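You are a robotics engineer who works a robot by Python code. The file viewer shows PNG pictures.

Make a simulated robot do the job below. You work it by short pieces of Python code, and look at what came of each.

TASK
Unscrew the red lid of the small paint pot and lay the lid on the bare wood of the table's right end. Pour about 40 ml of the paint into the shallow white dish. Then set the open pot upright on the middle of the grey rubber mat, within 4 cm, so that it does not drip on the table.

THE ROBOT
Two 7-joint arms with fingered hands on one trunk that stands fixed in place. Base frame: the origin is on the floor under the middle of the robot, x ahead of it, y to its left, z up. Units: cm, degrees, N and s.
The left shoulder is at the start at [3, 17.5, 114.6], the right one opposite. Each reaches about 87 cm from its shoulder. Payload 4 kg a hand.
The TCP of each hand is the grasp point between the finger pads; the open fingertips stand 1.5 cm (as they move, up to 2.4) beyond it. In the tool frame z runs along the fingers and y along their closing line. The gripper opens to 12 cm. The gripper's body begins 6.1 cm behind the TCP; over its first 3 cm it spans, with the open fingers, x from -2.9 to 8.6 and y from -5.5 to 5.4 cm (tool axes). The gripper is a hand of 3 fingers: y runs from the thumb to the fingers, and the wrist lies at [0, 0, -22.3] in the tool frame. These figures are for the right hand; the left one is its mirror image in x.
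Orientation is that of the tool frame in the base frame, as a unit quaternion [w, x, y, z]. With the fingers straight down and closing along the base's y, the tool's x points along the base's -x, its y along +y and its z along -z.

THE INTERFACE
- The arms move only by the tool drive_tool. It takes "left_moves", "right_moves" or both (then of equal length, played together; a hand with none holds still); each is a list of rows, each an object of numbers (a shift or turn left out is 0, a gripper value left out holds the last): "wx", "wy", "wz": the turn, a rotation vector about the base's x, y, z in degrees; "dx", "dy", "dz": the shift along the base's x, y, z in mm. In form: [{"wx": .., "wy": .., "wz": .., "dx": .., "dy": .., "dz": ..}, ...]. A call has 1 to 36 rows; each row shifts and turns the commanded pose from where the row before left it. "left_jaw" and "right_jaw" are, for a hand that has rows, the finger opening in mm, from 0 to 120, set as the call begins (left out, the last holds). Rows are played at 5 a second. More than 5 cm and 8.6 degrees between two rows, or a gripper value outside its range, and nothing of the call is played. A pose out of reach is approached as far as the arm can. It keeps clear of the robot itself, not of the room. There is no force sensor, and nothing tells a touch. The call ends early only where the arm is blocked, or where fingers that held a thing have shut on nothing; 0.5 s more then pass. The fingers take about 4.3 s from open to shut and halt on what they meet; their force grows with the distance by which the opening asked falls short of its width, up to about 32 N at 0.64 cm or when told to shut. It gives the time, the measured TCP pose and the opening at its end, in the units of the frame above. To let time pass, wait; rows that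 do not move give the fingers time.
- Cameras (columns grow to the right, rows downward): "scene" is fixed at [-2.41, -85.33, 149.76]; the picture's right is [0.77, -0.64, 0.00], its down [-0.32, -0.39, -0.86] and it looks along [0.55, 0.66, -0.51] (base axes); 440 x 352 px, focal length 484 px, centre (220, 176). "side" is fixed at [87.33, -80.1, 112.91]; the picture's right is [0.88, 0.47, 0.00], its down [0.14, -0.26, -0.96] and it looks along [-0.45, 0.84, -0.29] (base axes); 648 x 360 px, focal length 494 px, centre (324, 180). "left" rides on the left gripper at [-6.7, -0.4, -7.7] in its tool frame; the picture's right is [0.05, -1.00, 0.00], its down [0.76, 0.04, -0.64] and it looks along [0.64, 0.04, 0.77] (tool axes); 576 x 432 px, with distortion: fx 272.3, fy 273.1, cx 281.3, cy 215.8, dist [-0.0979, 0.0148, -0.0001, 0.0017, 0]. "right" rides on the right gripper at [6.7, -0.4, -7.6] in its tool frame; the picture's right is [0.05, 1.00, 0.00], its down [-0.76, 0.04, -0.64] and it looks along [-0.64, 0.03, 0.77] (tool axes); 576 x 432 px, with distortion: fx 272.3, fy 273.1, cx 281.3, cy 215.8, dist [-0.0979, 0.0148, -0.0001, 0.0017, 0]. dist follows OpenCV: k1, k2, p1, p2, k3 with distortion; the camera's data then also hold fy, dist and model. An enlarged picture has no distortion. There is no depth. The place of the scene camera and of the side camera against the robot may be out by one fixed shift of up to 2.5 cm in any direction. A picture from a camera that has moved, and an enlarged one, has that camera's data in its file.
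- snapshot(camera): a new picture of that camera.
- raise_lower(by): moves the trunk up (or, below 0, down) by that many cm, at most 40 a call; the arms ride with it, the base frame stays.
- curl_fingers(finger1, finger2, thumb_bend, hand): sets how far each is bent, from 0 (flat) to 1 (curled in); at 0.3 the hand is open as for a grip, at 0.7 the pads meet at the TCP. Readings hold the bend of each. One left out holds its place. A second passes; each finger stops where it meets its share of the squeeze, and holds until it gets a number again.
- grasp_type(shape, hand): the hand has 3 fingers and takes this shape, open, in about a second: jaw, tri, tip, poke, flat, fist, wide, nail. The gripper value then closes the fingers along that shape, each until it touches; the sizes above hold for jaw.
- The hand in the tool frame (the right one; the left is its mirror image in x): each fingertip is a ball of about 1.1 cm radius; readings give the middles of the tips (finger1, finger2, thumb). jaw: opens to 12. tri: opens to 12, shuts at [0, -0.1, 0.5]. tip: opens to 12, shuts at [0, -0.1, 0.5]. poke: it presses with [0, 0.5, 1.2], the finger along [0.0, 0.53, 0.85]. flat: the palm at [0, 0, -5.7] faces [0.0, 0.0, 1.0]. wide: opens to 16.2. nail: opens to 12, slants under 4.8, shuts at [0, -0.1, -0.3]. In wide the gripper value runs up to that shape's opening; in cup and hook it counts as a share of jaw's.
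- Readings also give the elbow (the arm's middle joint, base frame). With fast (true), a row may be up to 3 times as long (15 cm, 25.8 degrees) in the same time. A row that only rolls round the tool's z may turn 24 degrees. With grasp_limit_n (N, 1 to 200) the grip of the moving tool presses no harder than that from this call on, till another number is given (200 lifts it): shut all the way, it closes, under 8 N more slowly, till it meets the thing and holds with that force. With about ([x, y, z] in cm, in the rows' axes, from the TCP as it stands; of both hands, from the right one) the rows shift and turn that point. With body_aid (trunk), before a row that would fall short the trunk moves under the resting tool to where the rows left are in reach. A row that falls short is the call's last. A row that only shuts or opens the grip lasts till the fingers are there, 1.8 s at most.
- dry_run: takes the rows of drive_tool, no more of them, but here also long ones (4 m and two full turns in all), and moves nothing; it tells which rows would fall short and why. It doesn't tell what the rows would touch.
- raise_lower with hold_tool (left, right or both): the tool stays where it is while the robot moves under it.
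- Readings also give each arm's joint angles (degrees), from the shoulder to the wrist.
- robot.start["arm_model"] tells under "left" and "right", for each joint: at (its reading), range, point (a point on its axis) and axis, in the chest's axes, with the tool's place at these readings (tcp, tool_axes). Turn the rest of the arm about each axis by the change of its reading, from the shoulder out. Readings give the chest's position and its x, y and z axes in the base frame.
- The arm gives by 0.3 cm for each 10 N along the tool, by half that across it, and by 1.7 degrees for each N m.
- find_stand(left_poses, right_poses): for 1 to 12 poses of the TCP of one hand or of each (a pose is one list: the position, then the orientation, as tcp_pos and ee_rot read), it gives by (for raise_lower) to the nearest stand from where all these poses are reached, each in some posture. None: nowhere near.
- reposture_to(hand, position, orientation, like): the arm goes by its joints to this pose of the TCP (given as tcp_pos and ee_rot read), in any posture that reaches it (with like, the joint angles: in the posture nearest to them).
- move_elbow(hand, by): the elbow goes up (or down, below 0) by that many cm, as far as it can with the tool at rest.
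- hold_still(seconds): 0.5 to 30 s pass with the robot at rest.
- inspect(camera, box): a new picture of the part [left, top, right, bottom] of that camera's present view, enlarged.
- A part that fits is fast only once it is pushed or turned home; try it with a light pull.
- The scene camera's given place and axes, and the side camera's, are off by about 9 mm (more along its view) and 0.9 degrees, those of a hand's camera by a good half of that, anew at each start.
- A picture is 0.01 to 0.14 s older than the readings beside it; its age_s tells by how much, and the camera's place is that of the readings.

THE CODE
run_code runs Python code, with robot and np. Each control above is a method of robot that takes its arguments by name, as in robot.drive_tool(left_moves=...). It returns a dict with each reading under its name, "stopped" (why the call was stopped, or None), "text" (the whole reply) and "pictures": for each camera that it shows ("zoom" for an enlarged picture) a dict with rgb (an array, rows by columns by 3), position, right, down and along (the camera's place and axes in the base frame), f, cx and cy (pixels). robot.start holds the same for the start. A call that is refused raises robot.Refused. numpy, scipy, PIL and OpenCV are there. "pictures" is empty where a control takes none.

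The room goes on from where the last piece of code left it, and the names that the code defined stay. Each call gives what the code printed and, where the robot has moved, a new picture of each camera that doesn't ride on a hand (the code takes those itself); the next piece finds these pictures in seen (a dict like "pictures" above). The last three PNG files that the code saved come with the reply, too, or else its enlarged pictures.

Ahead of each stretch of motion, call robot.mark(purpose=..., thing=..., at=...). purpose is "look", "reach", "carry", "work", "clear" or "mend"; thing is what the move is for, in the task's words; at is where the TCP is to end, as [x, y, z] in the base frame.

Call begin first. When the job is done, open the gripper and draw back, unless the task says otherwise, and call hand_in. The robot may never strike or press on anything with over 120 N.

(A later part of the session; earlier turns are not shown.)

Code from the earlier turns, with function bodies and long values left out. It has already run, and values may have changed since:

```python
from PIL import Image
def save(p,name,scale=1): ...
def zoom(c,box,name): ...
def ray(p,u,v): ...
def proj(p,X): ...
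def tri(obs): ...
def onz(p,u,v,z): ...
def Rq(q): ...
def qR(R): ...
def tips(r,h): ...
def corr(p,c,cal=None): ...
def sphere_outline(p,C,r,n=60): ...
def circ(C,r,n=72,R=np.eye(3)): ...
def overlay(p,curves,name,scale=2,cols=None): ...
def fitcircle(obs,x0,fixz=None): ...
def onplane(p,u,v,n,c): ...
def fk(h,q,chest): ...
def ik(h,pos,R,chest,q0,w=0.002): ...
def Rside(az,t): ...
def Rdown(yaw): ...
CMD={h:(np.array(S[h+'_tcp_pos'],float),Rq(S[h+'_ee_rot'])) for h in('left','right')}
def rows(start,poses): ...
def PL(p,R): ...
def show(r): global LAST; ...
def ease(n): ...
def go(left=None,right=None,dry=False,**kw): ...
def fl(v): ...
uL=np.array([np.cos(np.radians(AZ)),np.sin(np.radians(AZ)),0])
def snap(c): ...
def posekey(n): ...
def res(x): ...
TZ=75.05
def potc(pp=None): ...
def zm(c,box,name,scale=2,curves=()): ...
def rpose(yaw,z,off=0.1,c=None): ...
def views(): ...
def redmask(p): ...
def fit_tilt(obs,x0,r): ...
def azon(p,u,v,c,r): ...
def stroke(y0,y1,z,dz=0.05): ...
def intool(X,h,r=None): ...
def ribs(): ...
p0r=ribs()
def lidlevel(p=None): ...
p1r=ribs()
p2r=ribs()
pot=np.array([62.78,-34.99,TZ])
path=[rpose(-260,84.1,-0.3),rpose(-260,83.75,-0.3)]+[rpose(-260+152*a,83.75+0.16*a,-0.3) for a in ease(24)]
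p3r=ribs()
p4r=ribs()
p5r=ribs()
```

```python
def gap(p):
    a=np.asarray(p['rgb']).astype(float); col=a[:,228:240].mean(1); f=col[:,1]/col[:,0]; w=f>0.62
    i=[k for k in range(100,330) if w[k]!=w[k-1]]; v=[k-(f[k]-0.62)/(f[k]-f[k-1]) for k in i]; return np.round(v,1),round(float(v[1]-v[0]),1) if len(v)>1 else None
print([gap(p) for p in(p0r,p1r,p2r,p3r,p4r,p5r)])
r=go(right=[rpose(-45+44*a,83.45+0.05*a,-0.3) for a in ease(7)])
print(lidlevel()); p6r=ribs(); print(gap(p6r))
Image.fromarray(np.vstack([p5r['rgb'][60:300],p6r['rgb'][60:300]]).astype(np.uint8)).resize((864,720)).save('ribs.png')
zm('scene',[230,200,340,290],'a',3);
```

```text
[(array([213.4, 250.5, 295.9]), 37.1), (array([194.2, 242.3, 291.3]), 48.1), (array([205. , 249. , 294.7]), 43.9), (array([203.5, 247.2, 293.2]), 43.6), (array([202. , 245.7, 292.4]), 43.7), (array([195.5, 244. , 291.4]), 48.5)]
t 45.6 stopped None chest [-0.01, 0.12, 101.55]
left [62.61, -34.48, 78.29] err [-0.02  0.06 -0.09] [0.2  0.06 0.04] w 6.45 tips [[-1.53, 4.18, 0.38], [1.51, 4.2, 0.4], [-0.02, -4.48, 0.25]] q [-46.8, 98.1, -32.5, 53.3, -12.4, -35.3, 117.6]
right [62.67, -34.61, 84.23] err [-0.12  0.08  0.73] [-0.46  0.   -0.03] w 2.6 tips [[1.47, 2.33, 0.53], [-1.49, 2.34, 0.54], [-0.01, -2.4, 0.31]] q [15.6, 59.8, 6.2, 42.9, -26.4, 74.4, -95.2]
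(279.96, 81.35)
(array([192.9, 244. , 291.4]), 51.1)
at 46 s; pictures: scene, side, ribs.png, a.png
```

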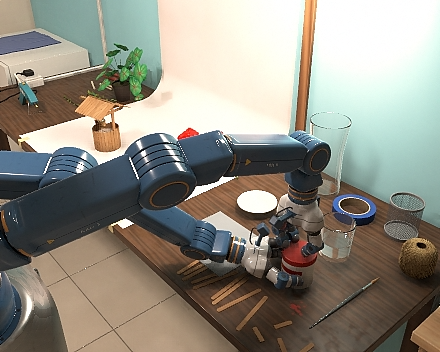

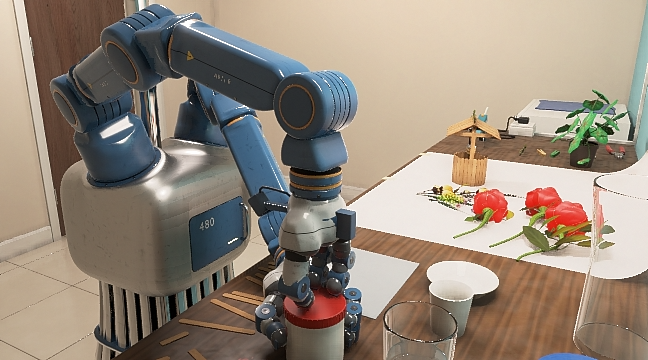

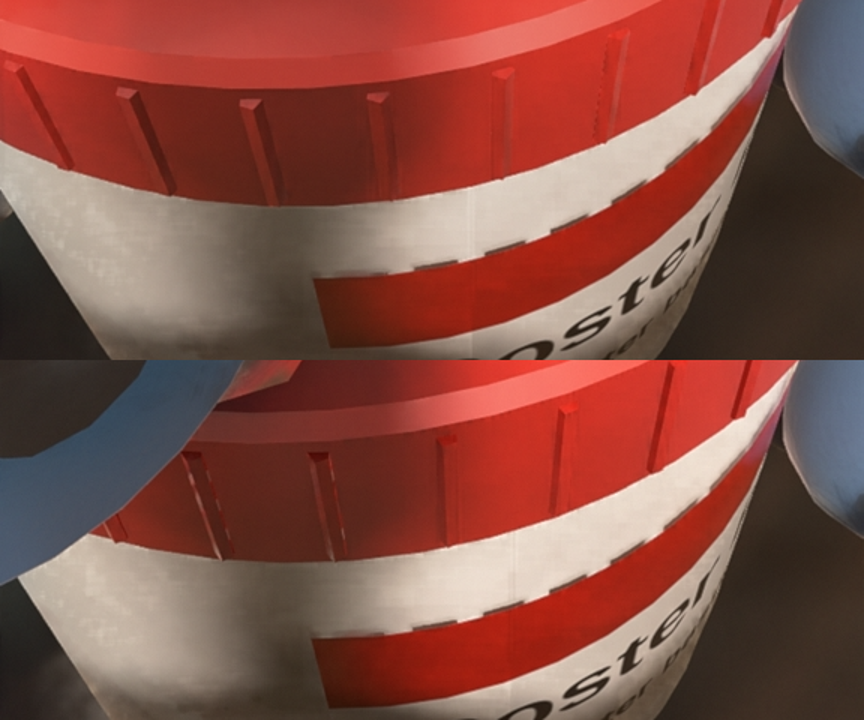

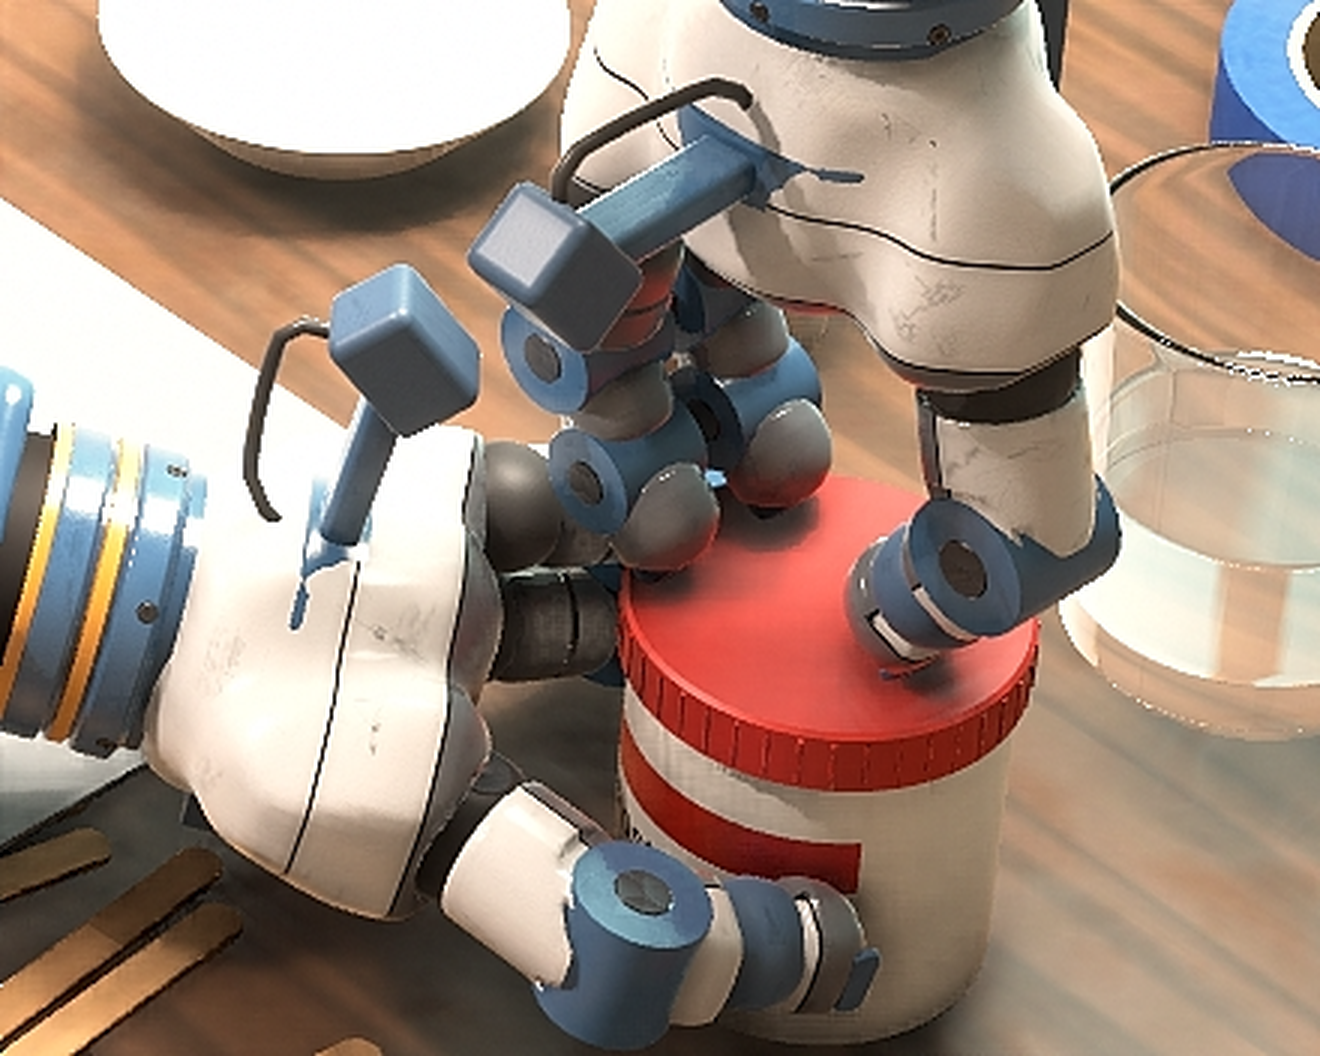

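```python
cb=pot+0.45*uL
back=[rpose(-1,84.6,-0.3),rpose(-1,85.1,0,cb)]+[rpose(-1-264*a,85.1,0,cb) for a in ease(15)]+[rpose(-265,84.65,-0.25)]
r=go(right=back); print(lidlevel()); p7r=ribs(); print(gap(p7r))
path=[rpose(-265,84.0,-0.25),rpose(-265,83.5,-0.25)]+[rpose(-265+157*a,83.5+0.15*a,-0.25) for a in ease(25)]
r=go(right=path)
print(lidlevel()); p8r=ribs(); print(gap(p8r))
Image.fromarray(np.vstack([p7r['rgb'][60:300],p8r['rgb'][60:300]]).astype(np.uint8)).resize((864,720)).save('ribs.png')
zm('scene',[230,200,340,290],'a',3); zm('side',[230,220,400,360],'b',2.5);
```

```text
t 49.6 stopped None chest [0.06, 0.08, 101.55]
left [62.51, -34.49, 78.32] err [-0.12  0.05 -0.06] [ 0.17 -0.    0.  ] w 6.45 tips [[-1.57, 4.17, 0.4], [1.51, 4.2, 0.4], [-0.02, -4.48, 0.25]] q [-47.0, 97.9, -32.4, 53.8, -12.5, -35.8, 117.6]
right [62.57, -35.02, 84.79] err [ 0.04 -0.01  0.14] [ 0.08 -0.08  0.03] w 2.61 tips [[1.47, 2.33, 0.53], [-1.49, 2.34, 0.54], [-0.05, -2.53, 0.3]] q [2.5, 62.0, -33.4, 42.8, 10.4, 73.2, 154.6]
(275.67, 81.57)
(array([198.8, 247.4, 292.9]), 48.6)
t 55.2 stopped None chest [-0.0, 0.11, 101.55]
left [62.43, -34.61, 78.25] err [-0.2  -0.07 -0.13] [ 0.38  0.08 -0.01] w 6.43 tips [[-1.5, 4.24, 0.39], [1.61, 4.24, 0.35], [-0.02, -4.48, 0.25]] q [-47.0, 98.0, -32.5, 53.5, -12.3, -35.5, 117.5]
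right [63.05, -34.87, 84.4] err [0.03 0.2  0.75] [ 0.39 -0.14 -0.14] w 2.62 tips [[1.47, 2.33, 0.53], [-1.49, 2.34, 0.54], [-0.05, -2.53, 0.3]] q [11.2, 61.0, -7.8, 40.2, -12.6, 74.2, 6.4]
(279.74, 81.36)
(array([188.4, 245.3, 292.5]), 56.9)
at 55 s; pictures: scene, side, ribs.png, a.png, b.png
```

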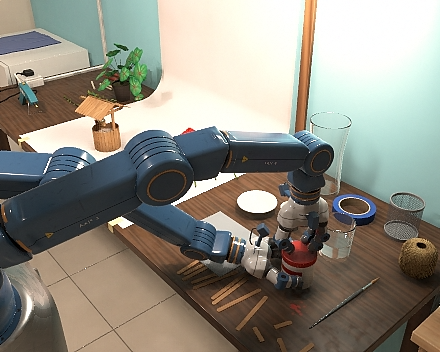

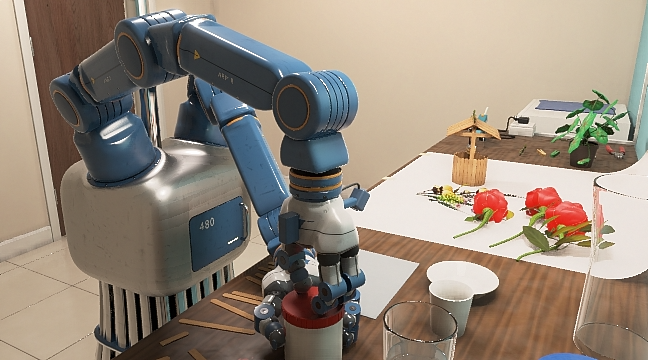

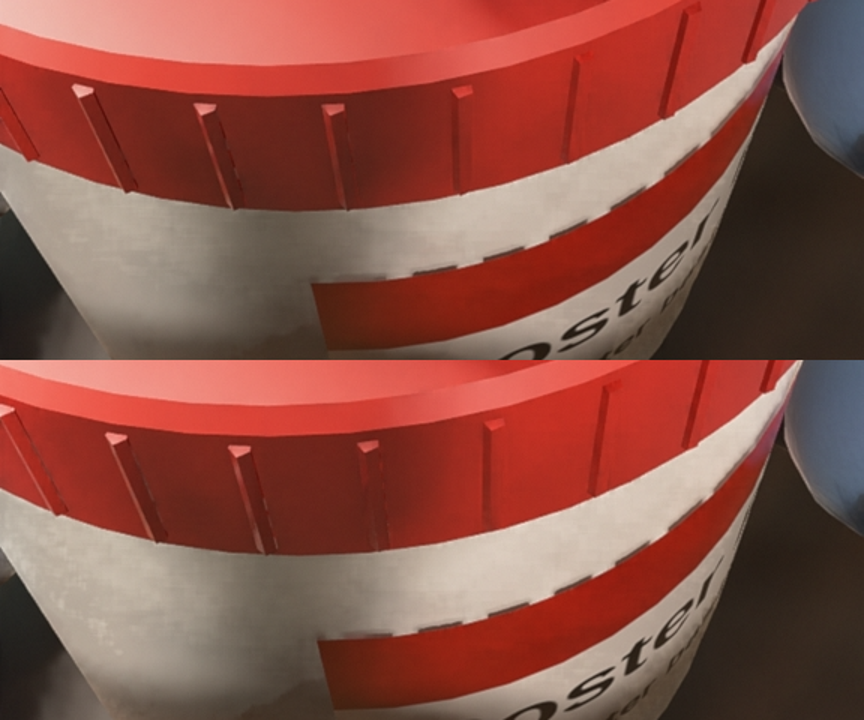

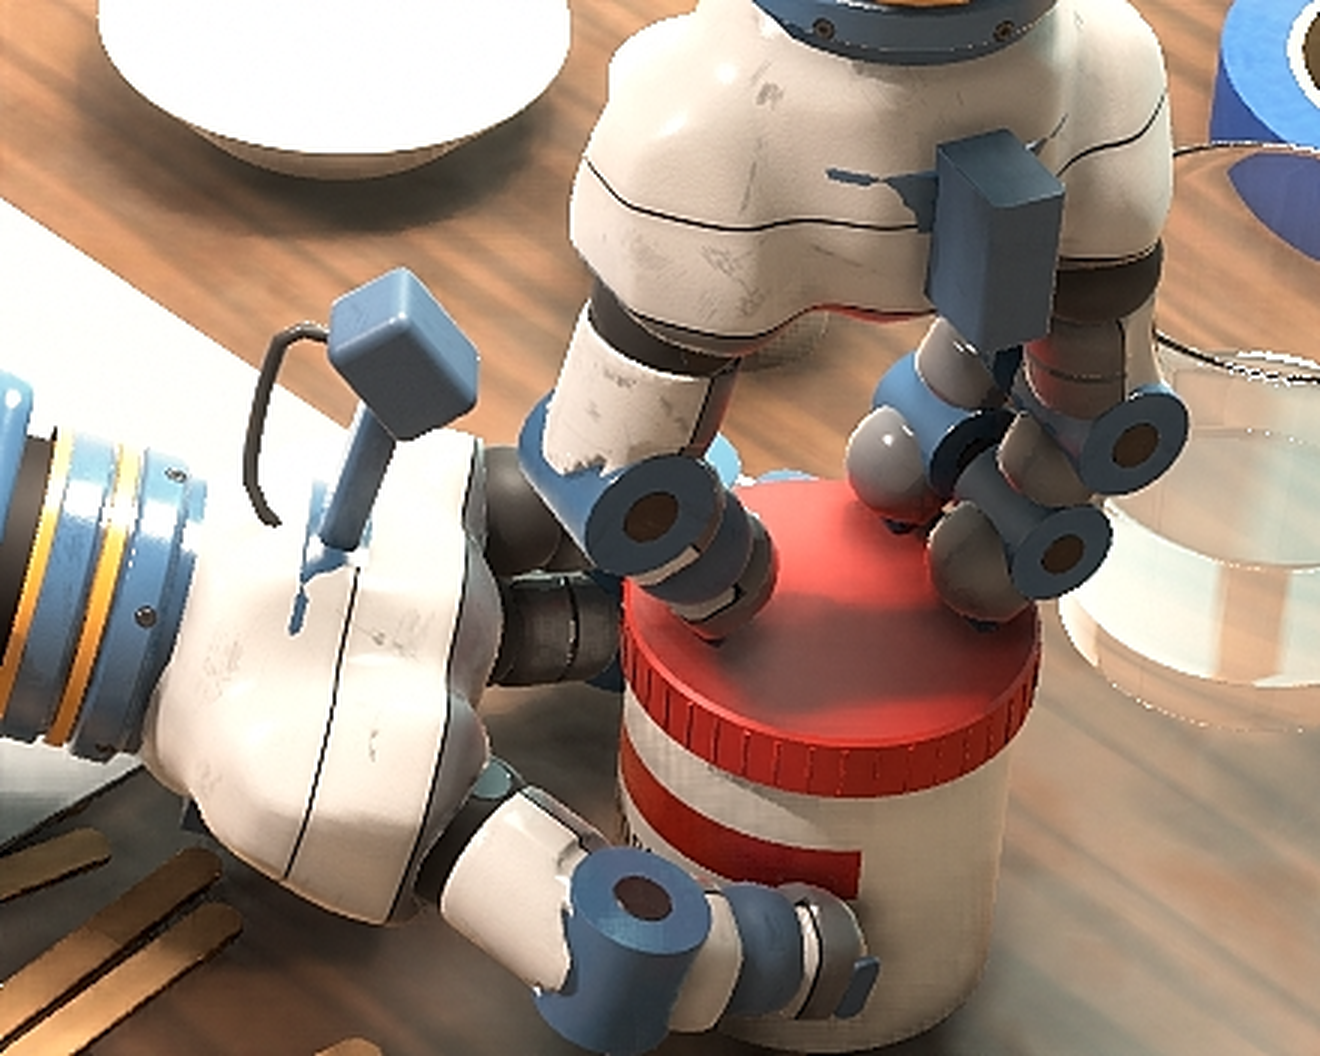

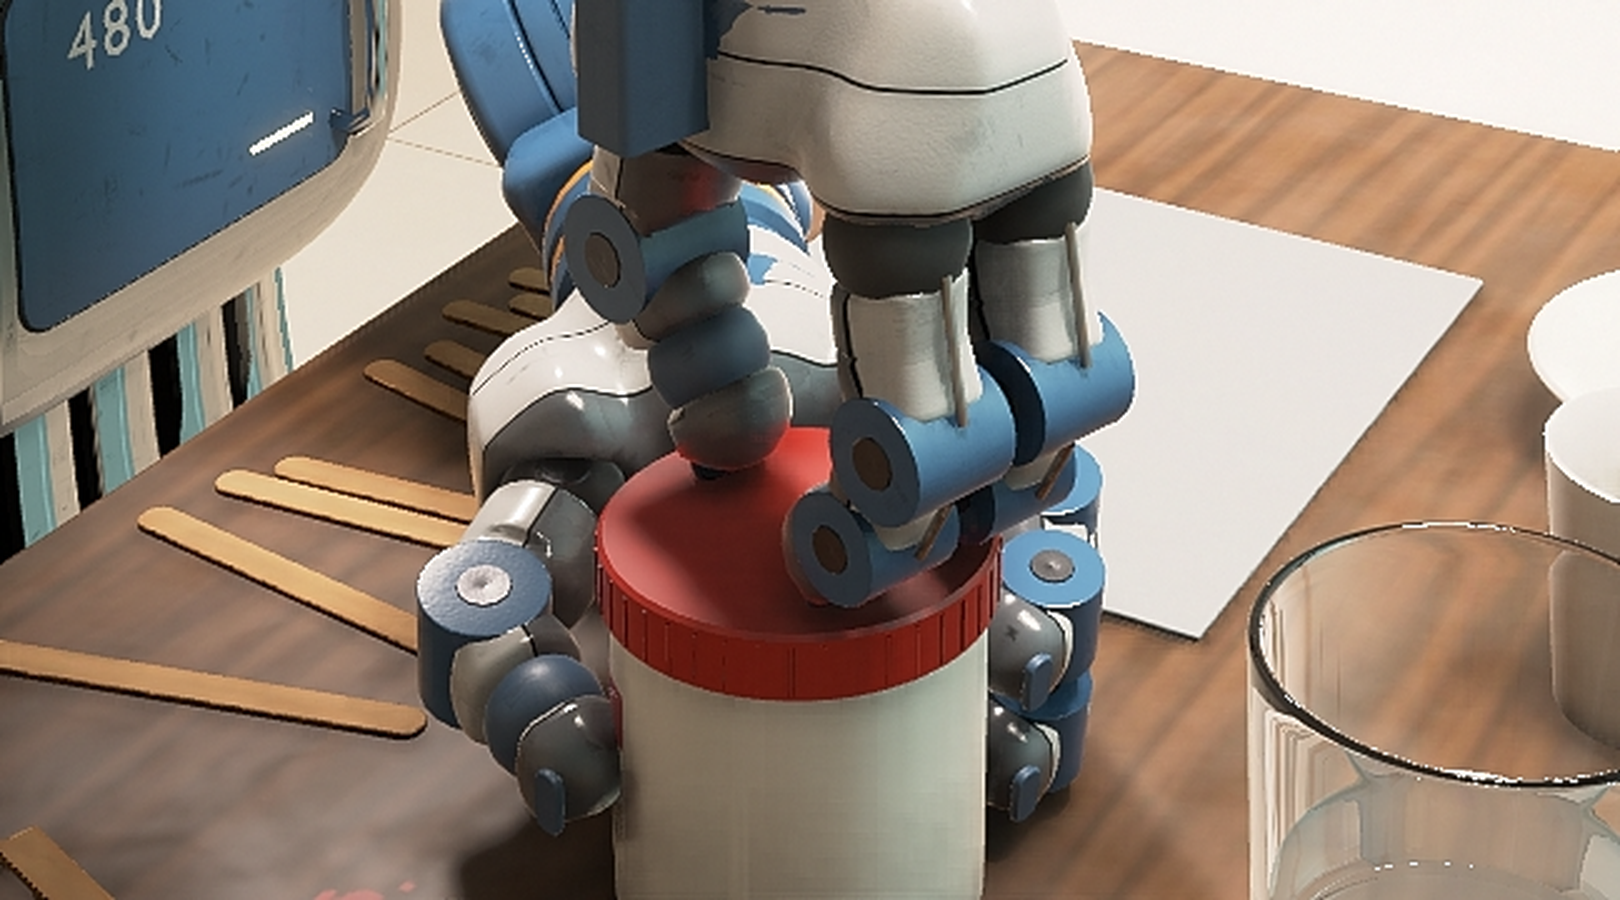

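```python
r=go(right=[rpose(-108+40.5*a,83.65+0.02*a,-0.25) for a in ease(7)])
print(lidlevel()); p9r=ribs(); print(gap(p9r))
Image.fromarray(np.vstack([p8r['rgb'][60:300],p9r['rgb'][60:300]]).astype(np.uint8)).resize((864,720)).save('ribs.png')
zm('scene',[230,200,340,290],'a',3);
```

```text
t 57.1 stopped None chest [0.01, 0.11, 101.55]
left [62.51, -34.64, 78.26] err [-0.12 -0.1  -0.12] [0.1  0.01 0.15] w 6.43 tips [[-1.5, 4.24, 0.39], [1.56, 4.2, 0.42], [-0.02, -4.48, 0.25]] q [-46.8, 98.1, -32.4, 53.2, -12.5, -35.3, 117.7]
right [63.02, -34.85, 84.38] err [0.01 0.04 0.71] [-0.13  0.22 -0.23] w 2.61 tips [[1.47, 2.33, 0.53], [-1.49, 2.34, 0.54], [0.0, -2.39, 0.37]] q [12.9, 61.1, -2.0, 39.7, -18.5, 75.3, -32.0]
(280.73, 81.31)
(array([185.2, 243.1, 290.4]), 57.9)
at 57 s; pictures: scene, side, ribs.png, a.png
```

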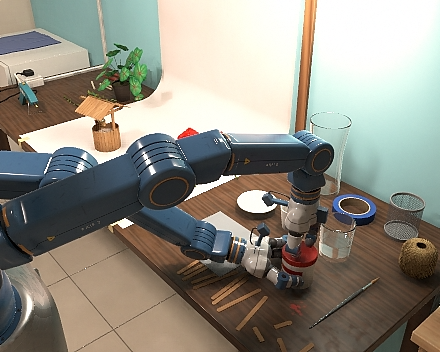

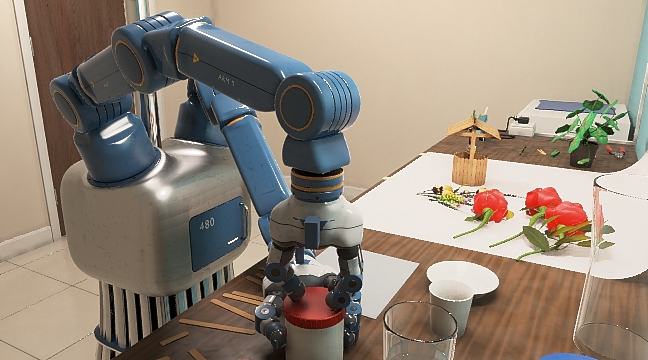

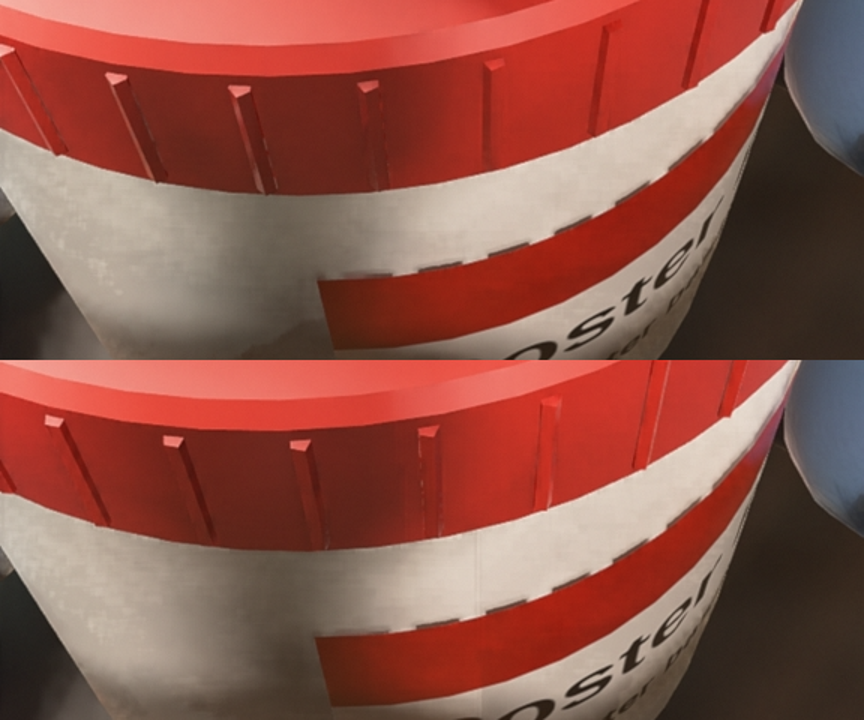

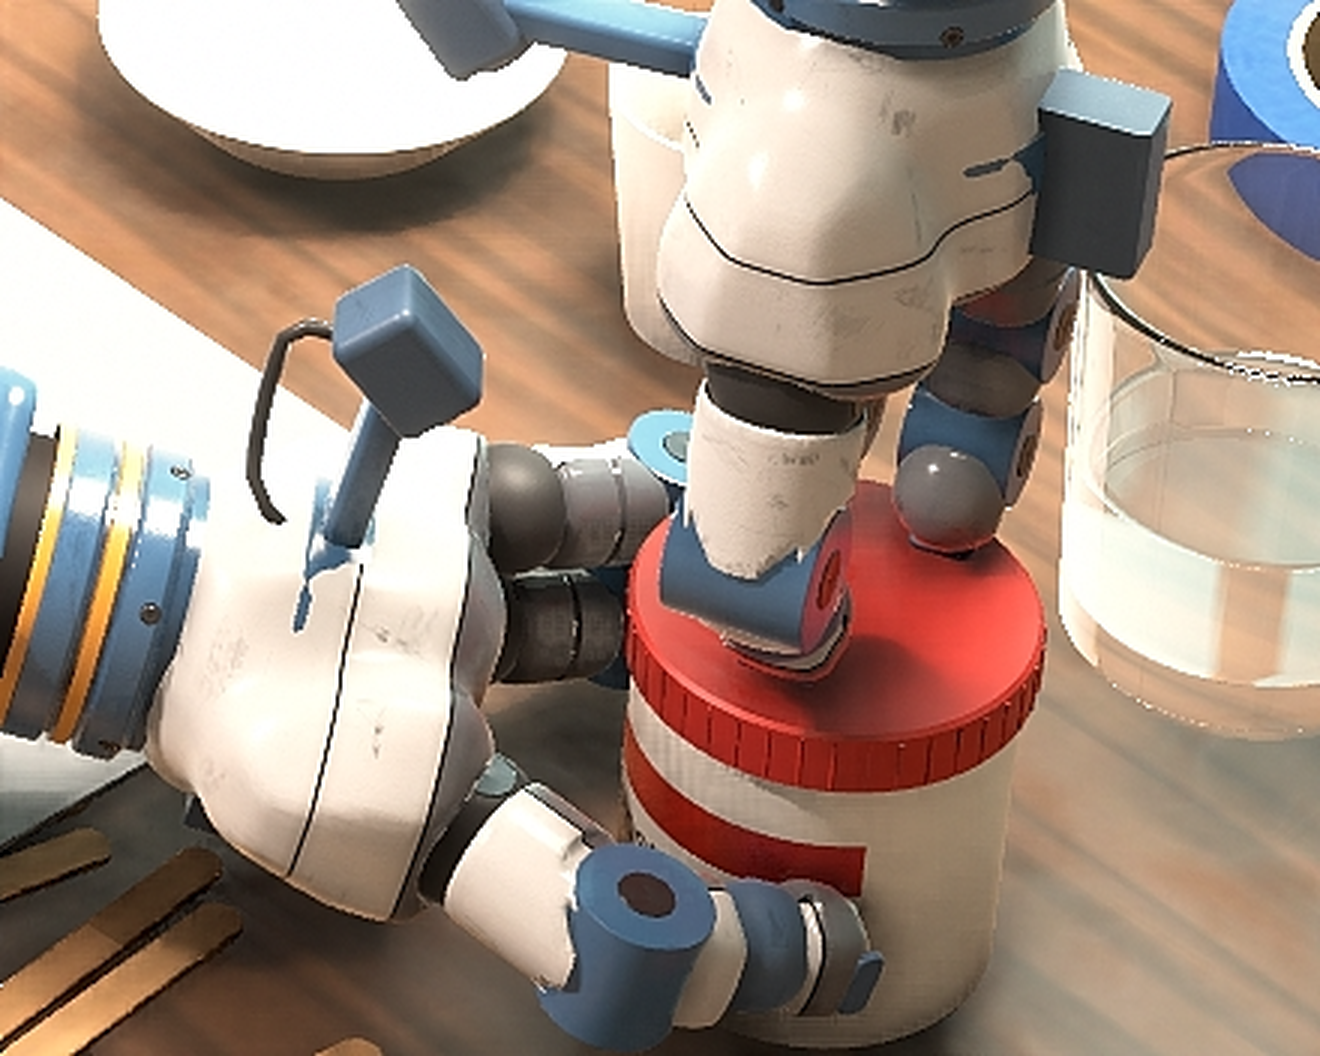

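```python
r=go(right=[rpose(-67.5+65.25*a,83.67-0.1*min(1,3*a),-0.25) for a in ease(11)])
print(lidlevel()); p10r=ribs(); print(gap(p10r))
Image.fromarray(np.vstack([p9r['rgb'][60:300],p10r['rgb'][60:300]]).astype(np.uint8)).resize((864,720)).save('ribs.png')
zm('scene',[230,200,340,290],'a',3);
```

```text
t 59.7 stopped None chest [0.01, 0.12, 101.55]
left [62.69, -34.64, 78.29] err [ 0.06 -0.1  -0.09] [0.28 0.2  0.19] w 6.41 tips [[-1.5, 4.24, 0.39], [1.56, 4.2, 0.42], [-0.02, -4.48, 0.25]] q [-46.8, 98.0, -32.5, 53.5, -12.4, -35.3, 117.7]
right [62.63, -34.86, 84.36] err [-0.16 -0.12  0.79] [-0.35 -0.11 -0.04] w 2.64 tips [[1.58, 2.3, 0.52], [-1.47, 2.27, 0.36], [0.0, -2.39, 0.37]] q [16.2, 59.9, 7.4, 42.5, -27.3, 74.7, -93.9]
(279.25, 81.38)
(array([187. , 243.2, 290.7]), 56.2)
at 60 s; pictures: scene, side, ribs.png, a.png
```

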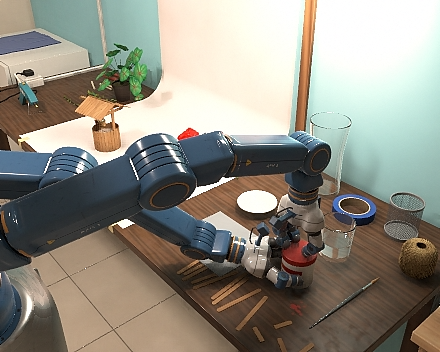

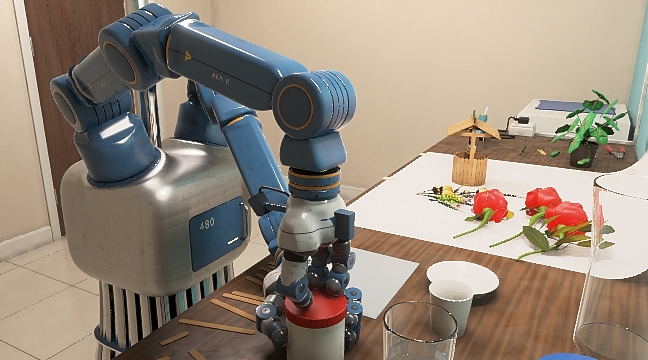

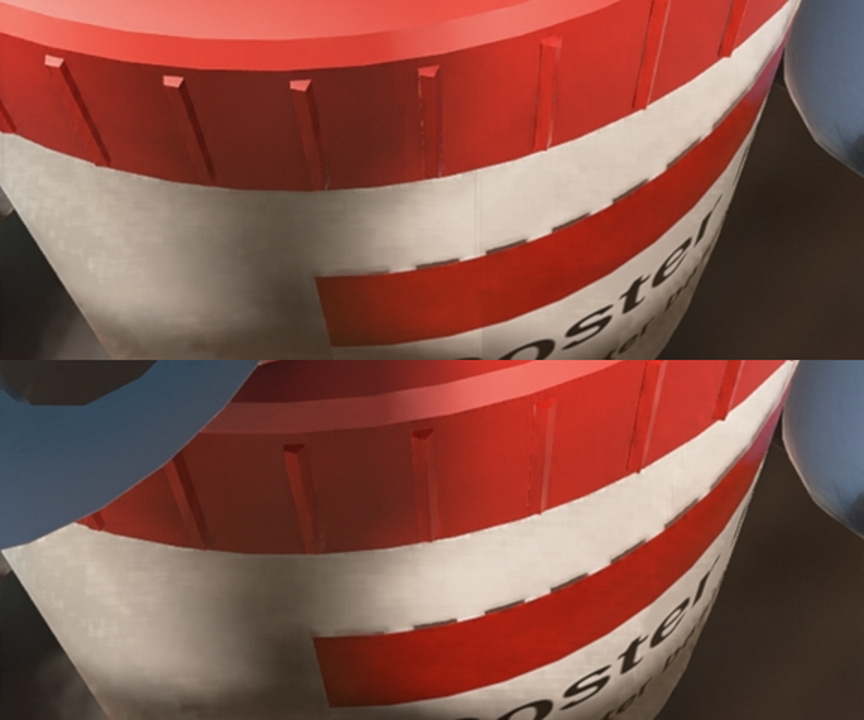

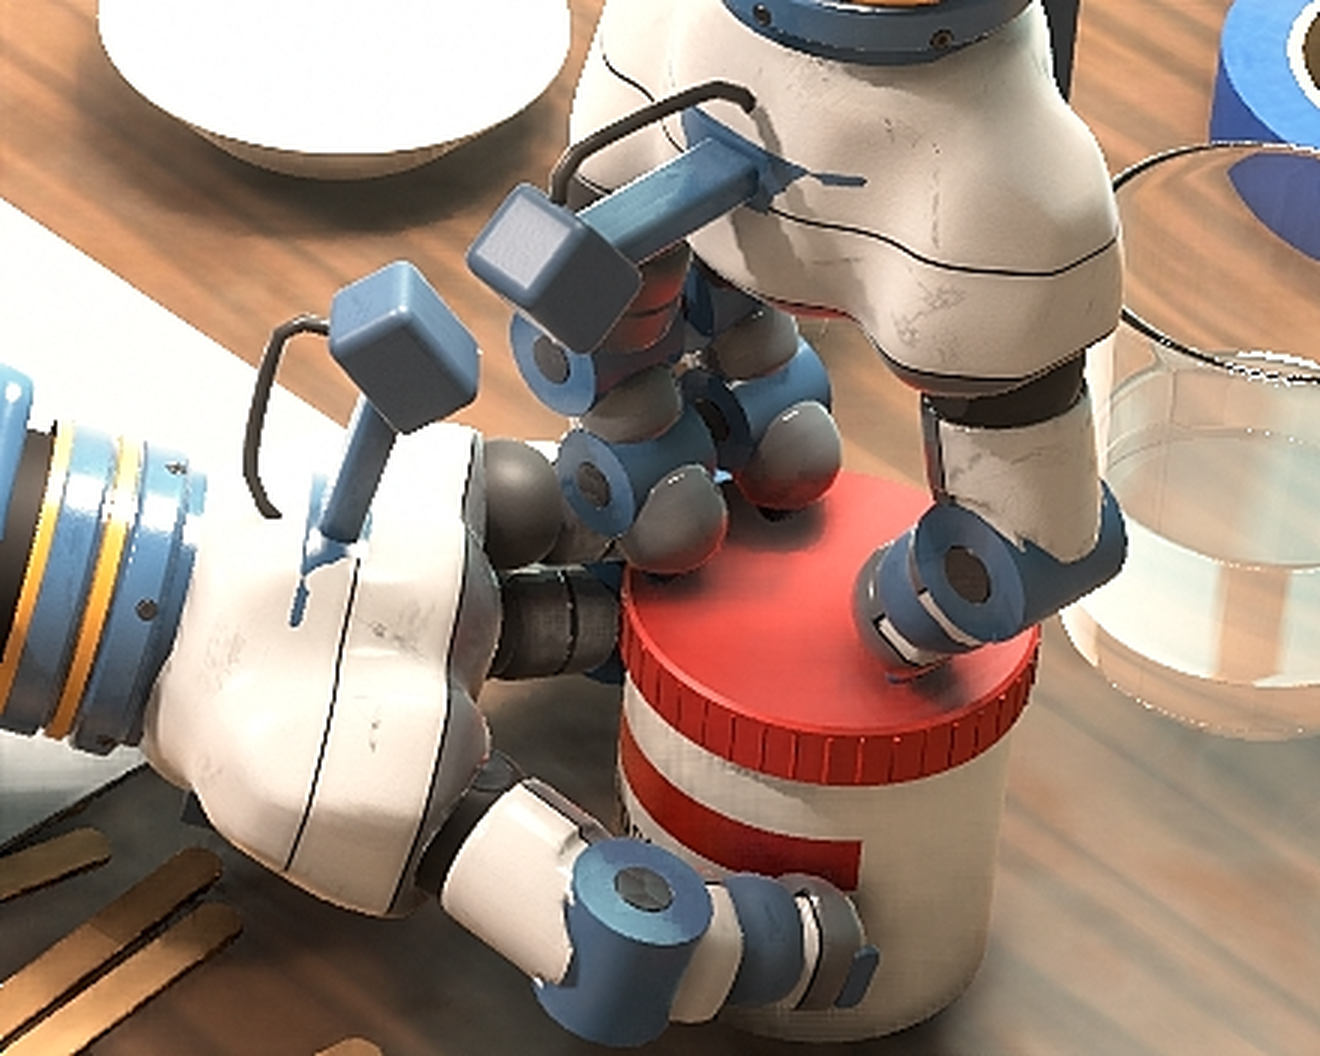

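```python
robot.mark(purpose='reach',thing='red lid',at=fl(rpose(-98,82.8)[0]))
path=[rpose(-2.25,85.0,-0.2)]+[rpose(-2.25-95.75*a,85.0,-0.2+0.3*a) for a in np.arange(1,13)/12]+[rpose(-98,85.0-2.2*a) for a in ease(4)]
r=go(right=path,right_jaw=84)
print(gap(ribs()))
robot.mark(purpose='work',thing='red lid',at=fl(rpose(-88,83.8)[0]))
r=go(right=[rpose(-98,82.8)]*4+[rpose(-98+10*a,82.8+1.0*a) for a in ease(4)],right_jaw=55,grasp_limit_n=15)
views()
```

```text
t 63.4 stopped None chest [0.06, 0.08, 101.55]
left [62.41, -34.62, 78.31] err [-0.22 -0.08 -0.07] [ 0.15  0.   -0.14] w 6.41 tips [[-1.56, 4.21, 0.32], [1.56, 4.2, 0.42], [-0.02, -4.48, 0.25]] q [-47.0, 97.8, -32.4, 53.8, -12.5, -35.8, 117.6]
right [62.63, -35.12, 83.03] err [-0.05 -0.14  0.23] [ 0.    0.   -0.03] w 8.34 tips [[1.46, 5.24, 0.52], [-1.5, 5.19, 0.55], [-0.02, -5.37, 0.33]] q [11.6, 60.9, -7.5, 42.7, -13.5, 71.7, -3.3]
(array([196.1, 248.5, 292.7]), 52.4)
t 65.9 stopped None chest [0.05, 0.09, 101.55]
left [62.41, -34.62, 78.31] err [-0.22 -0.08 -0.07] [ 0.15  0.   -0.14] w 6.41 tips [[-1.56, 4.21, 0.32], [1.56, 4.2, 0.42], [-0.02, -4.48, 0.25]] q [-47.0, 97.8, -32.4, 53.8, -12.5, -35.8, 117.6]
right [62.68, -34.99, 84.0] err [-0.   0.   0.2] [-0.08  0.08  0.11] w 6.81 tips [[1.47, 4.48, 0.53], [-1.54, 4.49, 0.45], [0.03, -4.66, 0.28]] q [11.9, 60.3, -5.9, 41.9, -14.9, 73.4, -12.9]
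at 66 s; pictures: scene, side, left_o.png, a.png, b.png
```

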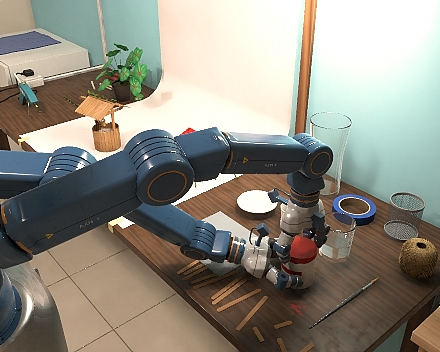

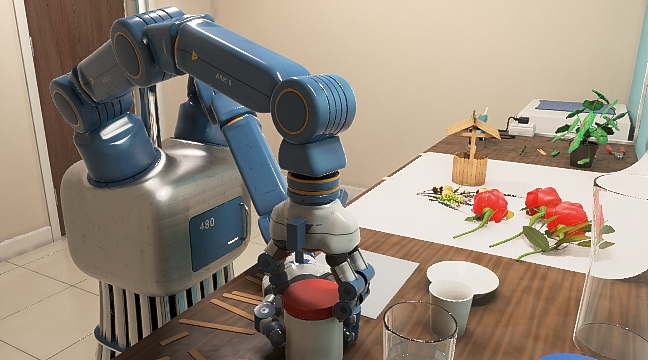

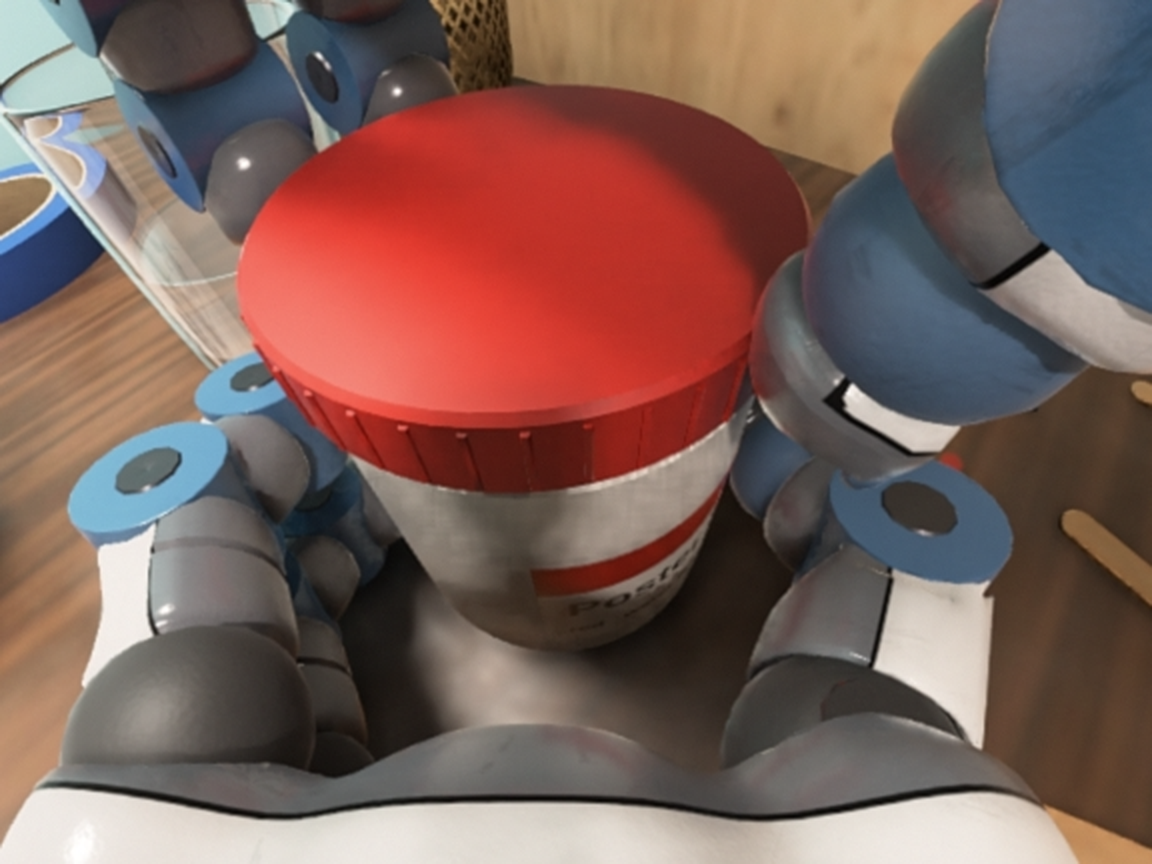

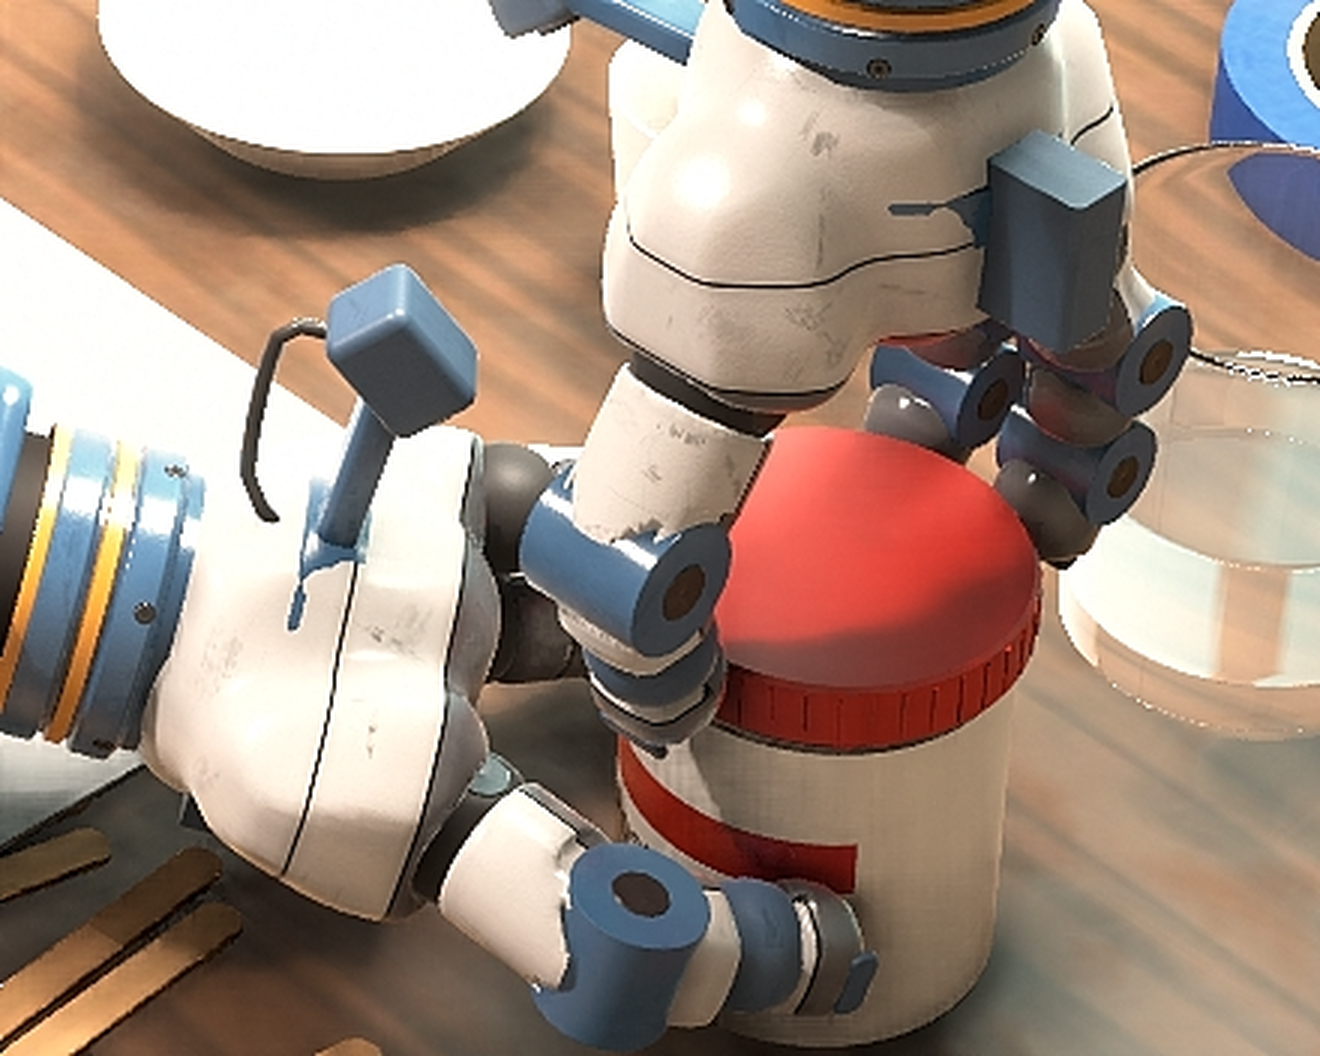

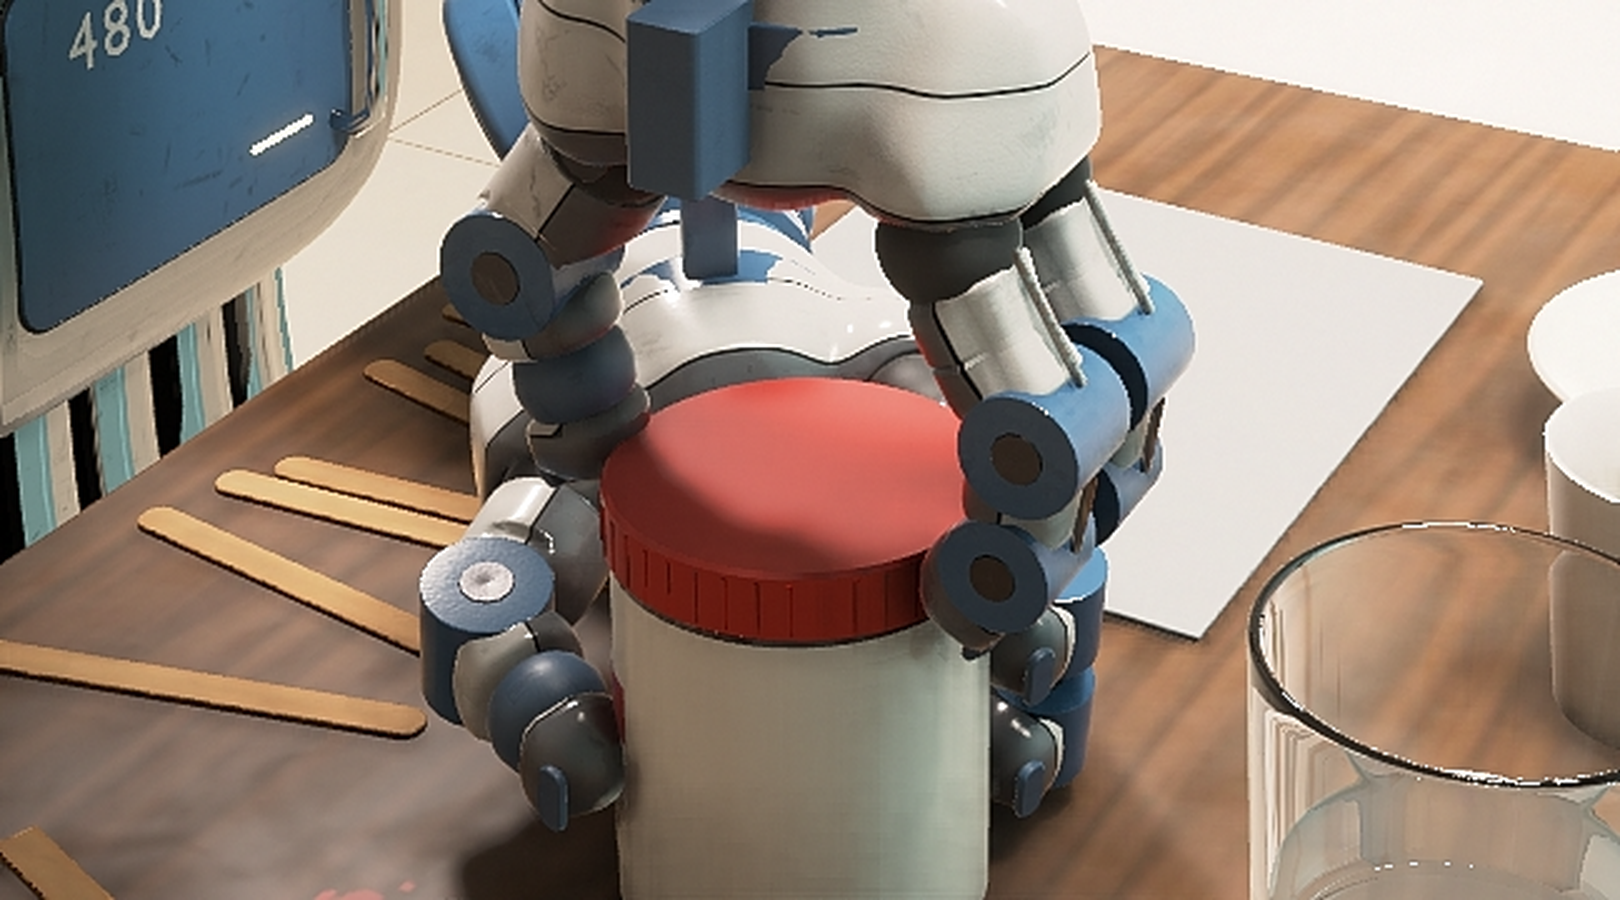

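```python
CMD['right']=(CMD['right'][0]+[0,0,0.2],CMD['right'][1])
lidT=np.array([62.3,-42.1,TZ])
robot.mark(purpose='carry',thing='red lid',at=fl(rpose(-90,76.7,0.1,lidT)[0]))
p0=CMD['right'][0]; p1=rpose(-90,85.3,0.1,lidT)[0]; path=[(p0+[0,0,0.7],Rdown(-88))]
for a in ease(8):
    p=p0+(p1-p0)*a; p[2]=p0[2]+0.7+(p1[2]-p0[2]-0.7)*(1-(1-a)**10); path.append((p,Rdown(-88-2*a)))
t=robot.dry_run(right_moves=rows(CMD['right'],path))['text']; print(t)
if t.startswith('every'):
    r=go(right=path)
    pl=corr(snap('left'),'left'); overlay(pl,[],'left_o.png',2)
    pr=corr(snap('right'),'right'); overlay(pr,[circ(lidT,3.8)],'right_o.png',2)
    pa=zm('scene',[250,215,360,305],'a',3)
```

```text
every row is in reach
right fingertips at the last pose, as now bent (base frame): [[66.7, -40.6, 84.8], [66.7, -43.7, 84.8], [57.6, -42.1, 85.0]]
t 68.1 stopped None chest [0.05, 0.08, 101.55]
left [62.41, -34.62, 78.32] err [-0.22 -0.08 -0.06] [ 0.11 -0.05 -0.33] w 6.41 tips [[-1.54, 4.2, 0.45], [1.57, 4.21, 0.31], [-0.02, -4.48, 0.25]] q [-47.0, 97.8, -32.4, 53.9, -12.6, -35.8, 117.6]
right [62.2, -42.14, 85.25] err [ 0.   -0.04 -0.05] [ 0.16  0.16 -0.  ] w 6.81 tips [[1.47, 4.48, 0.53], [-1.52, 4.46, 0.37], [0.03, -4.66, 0.28]] q [19.0, 69.8, -5.4, 15.7, -13.6, 87.6, -20.8]
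at 68 s; pictures: scene, side, left_o.png, right_o.png, a.png
```

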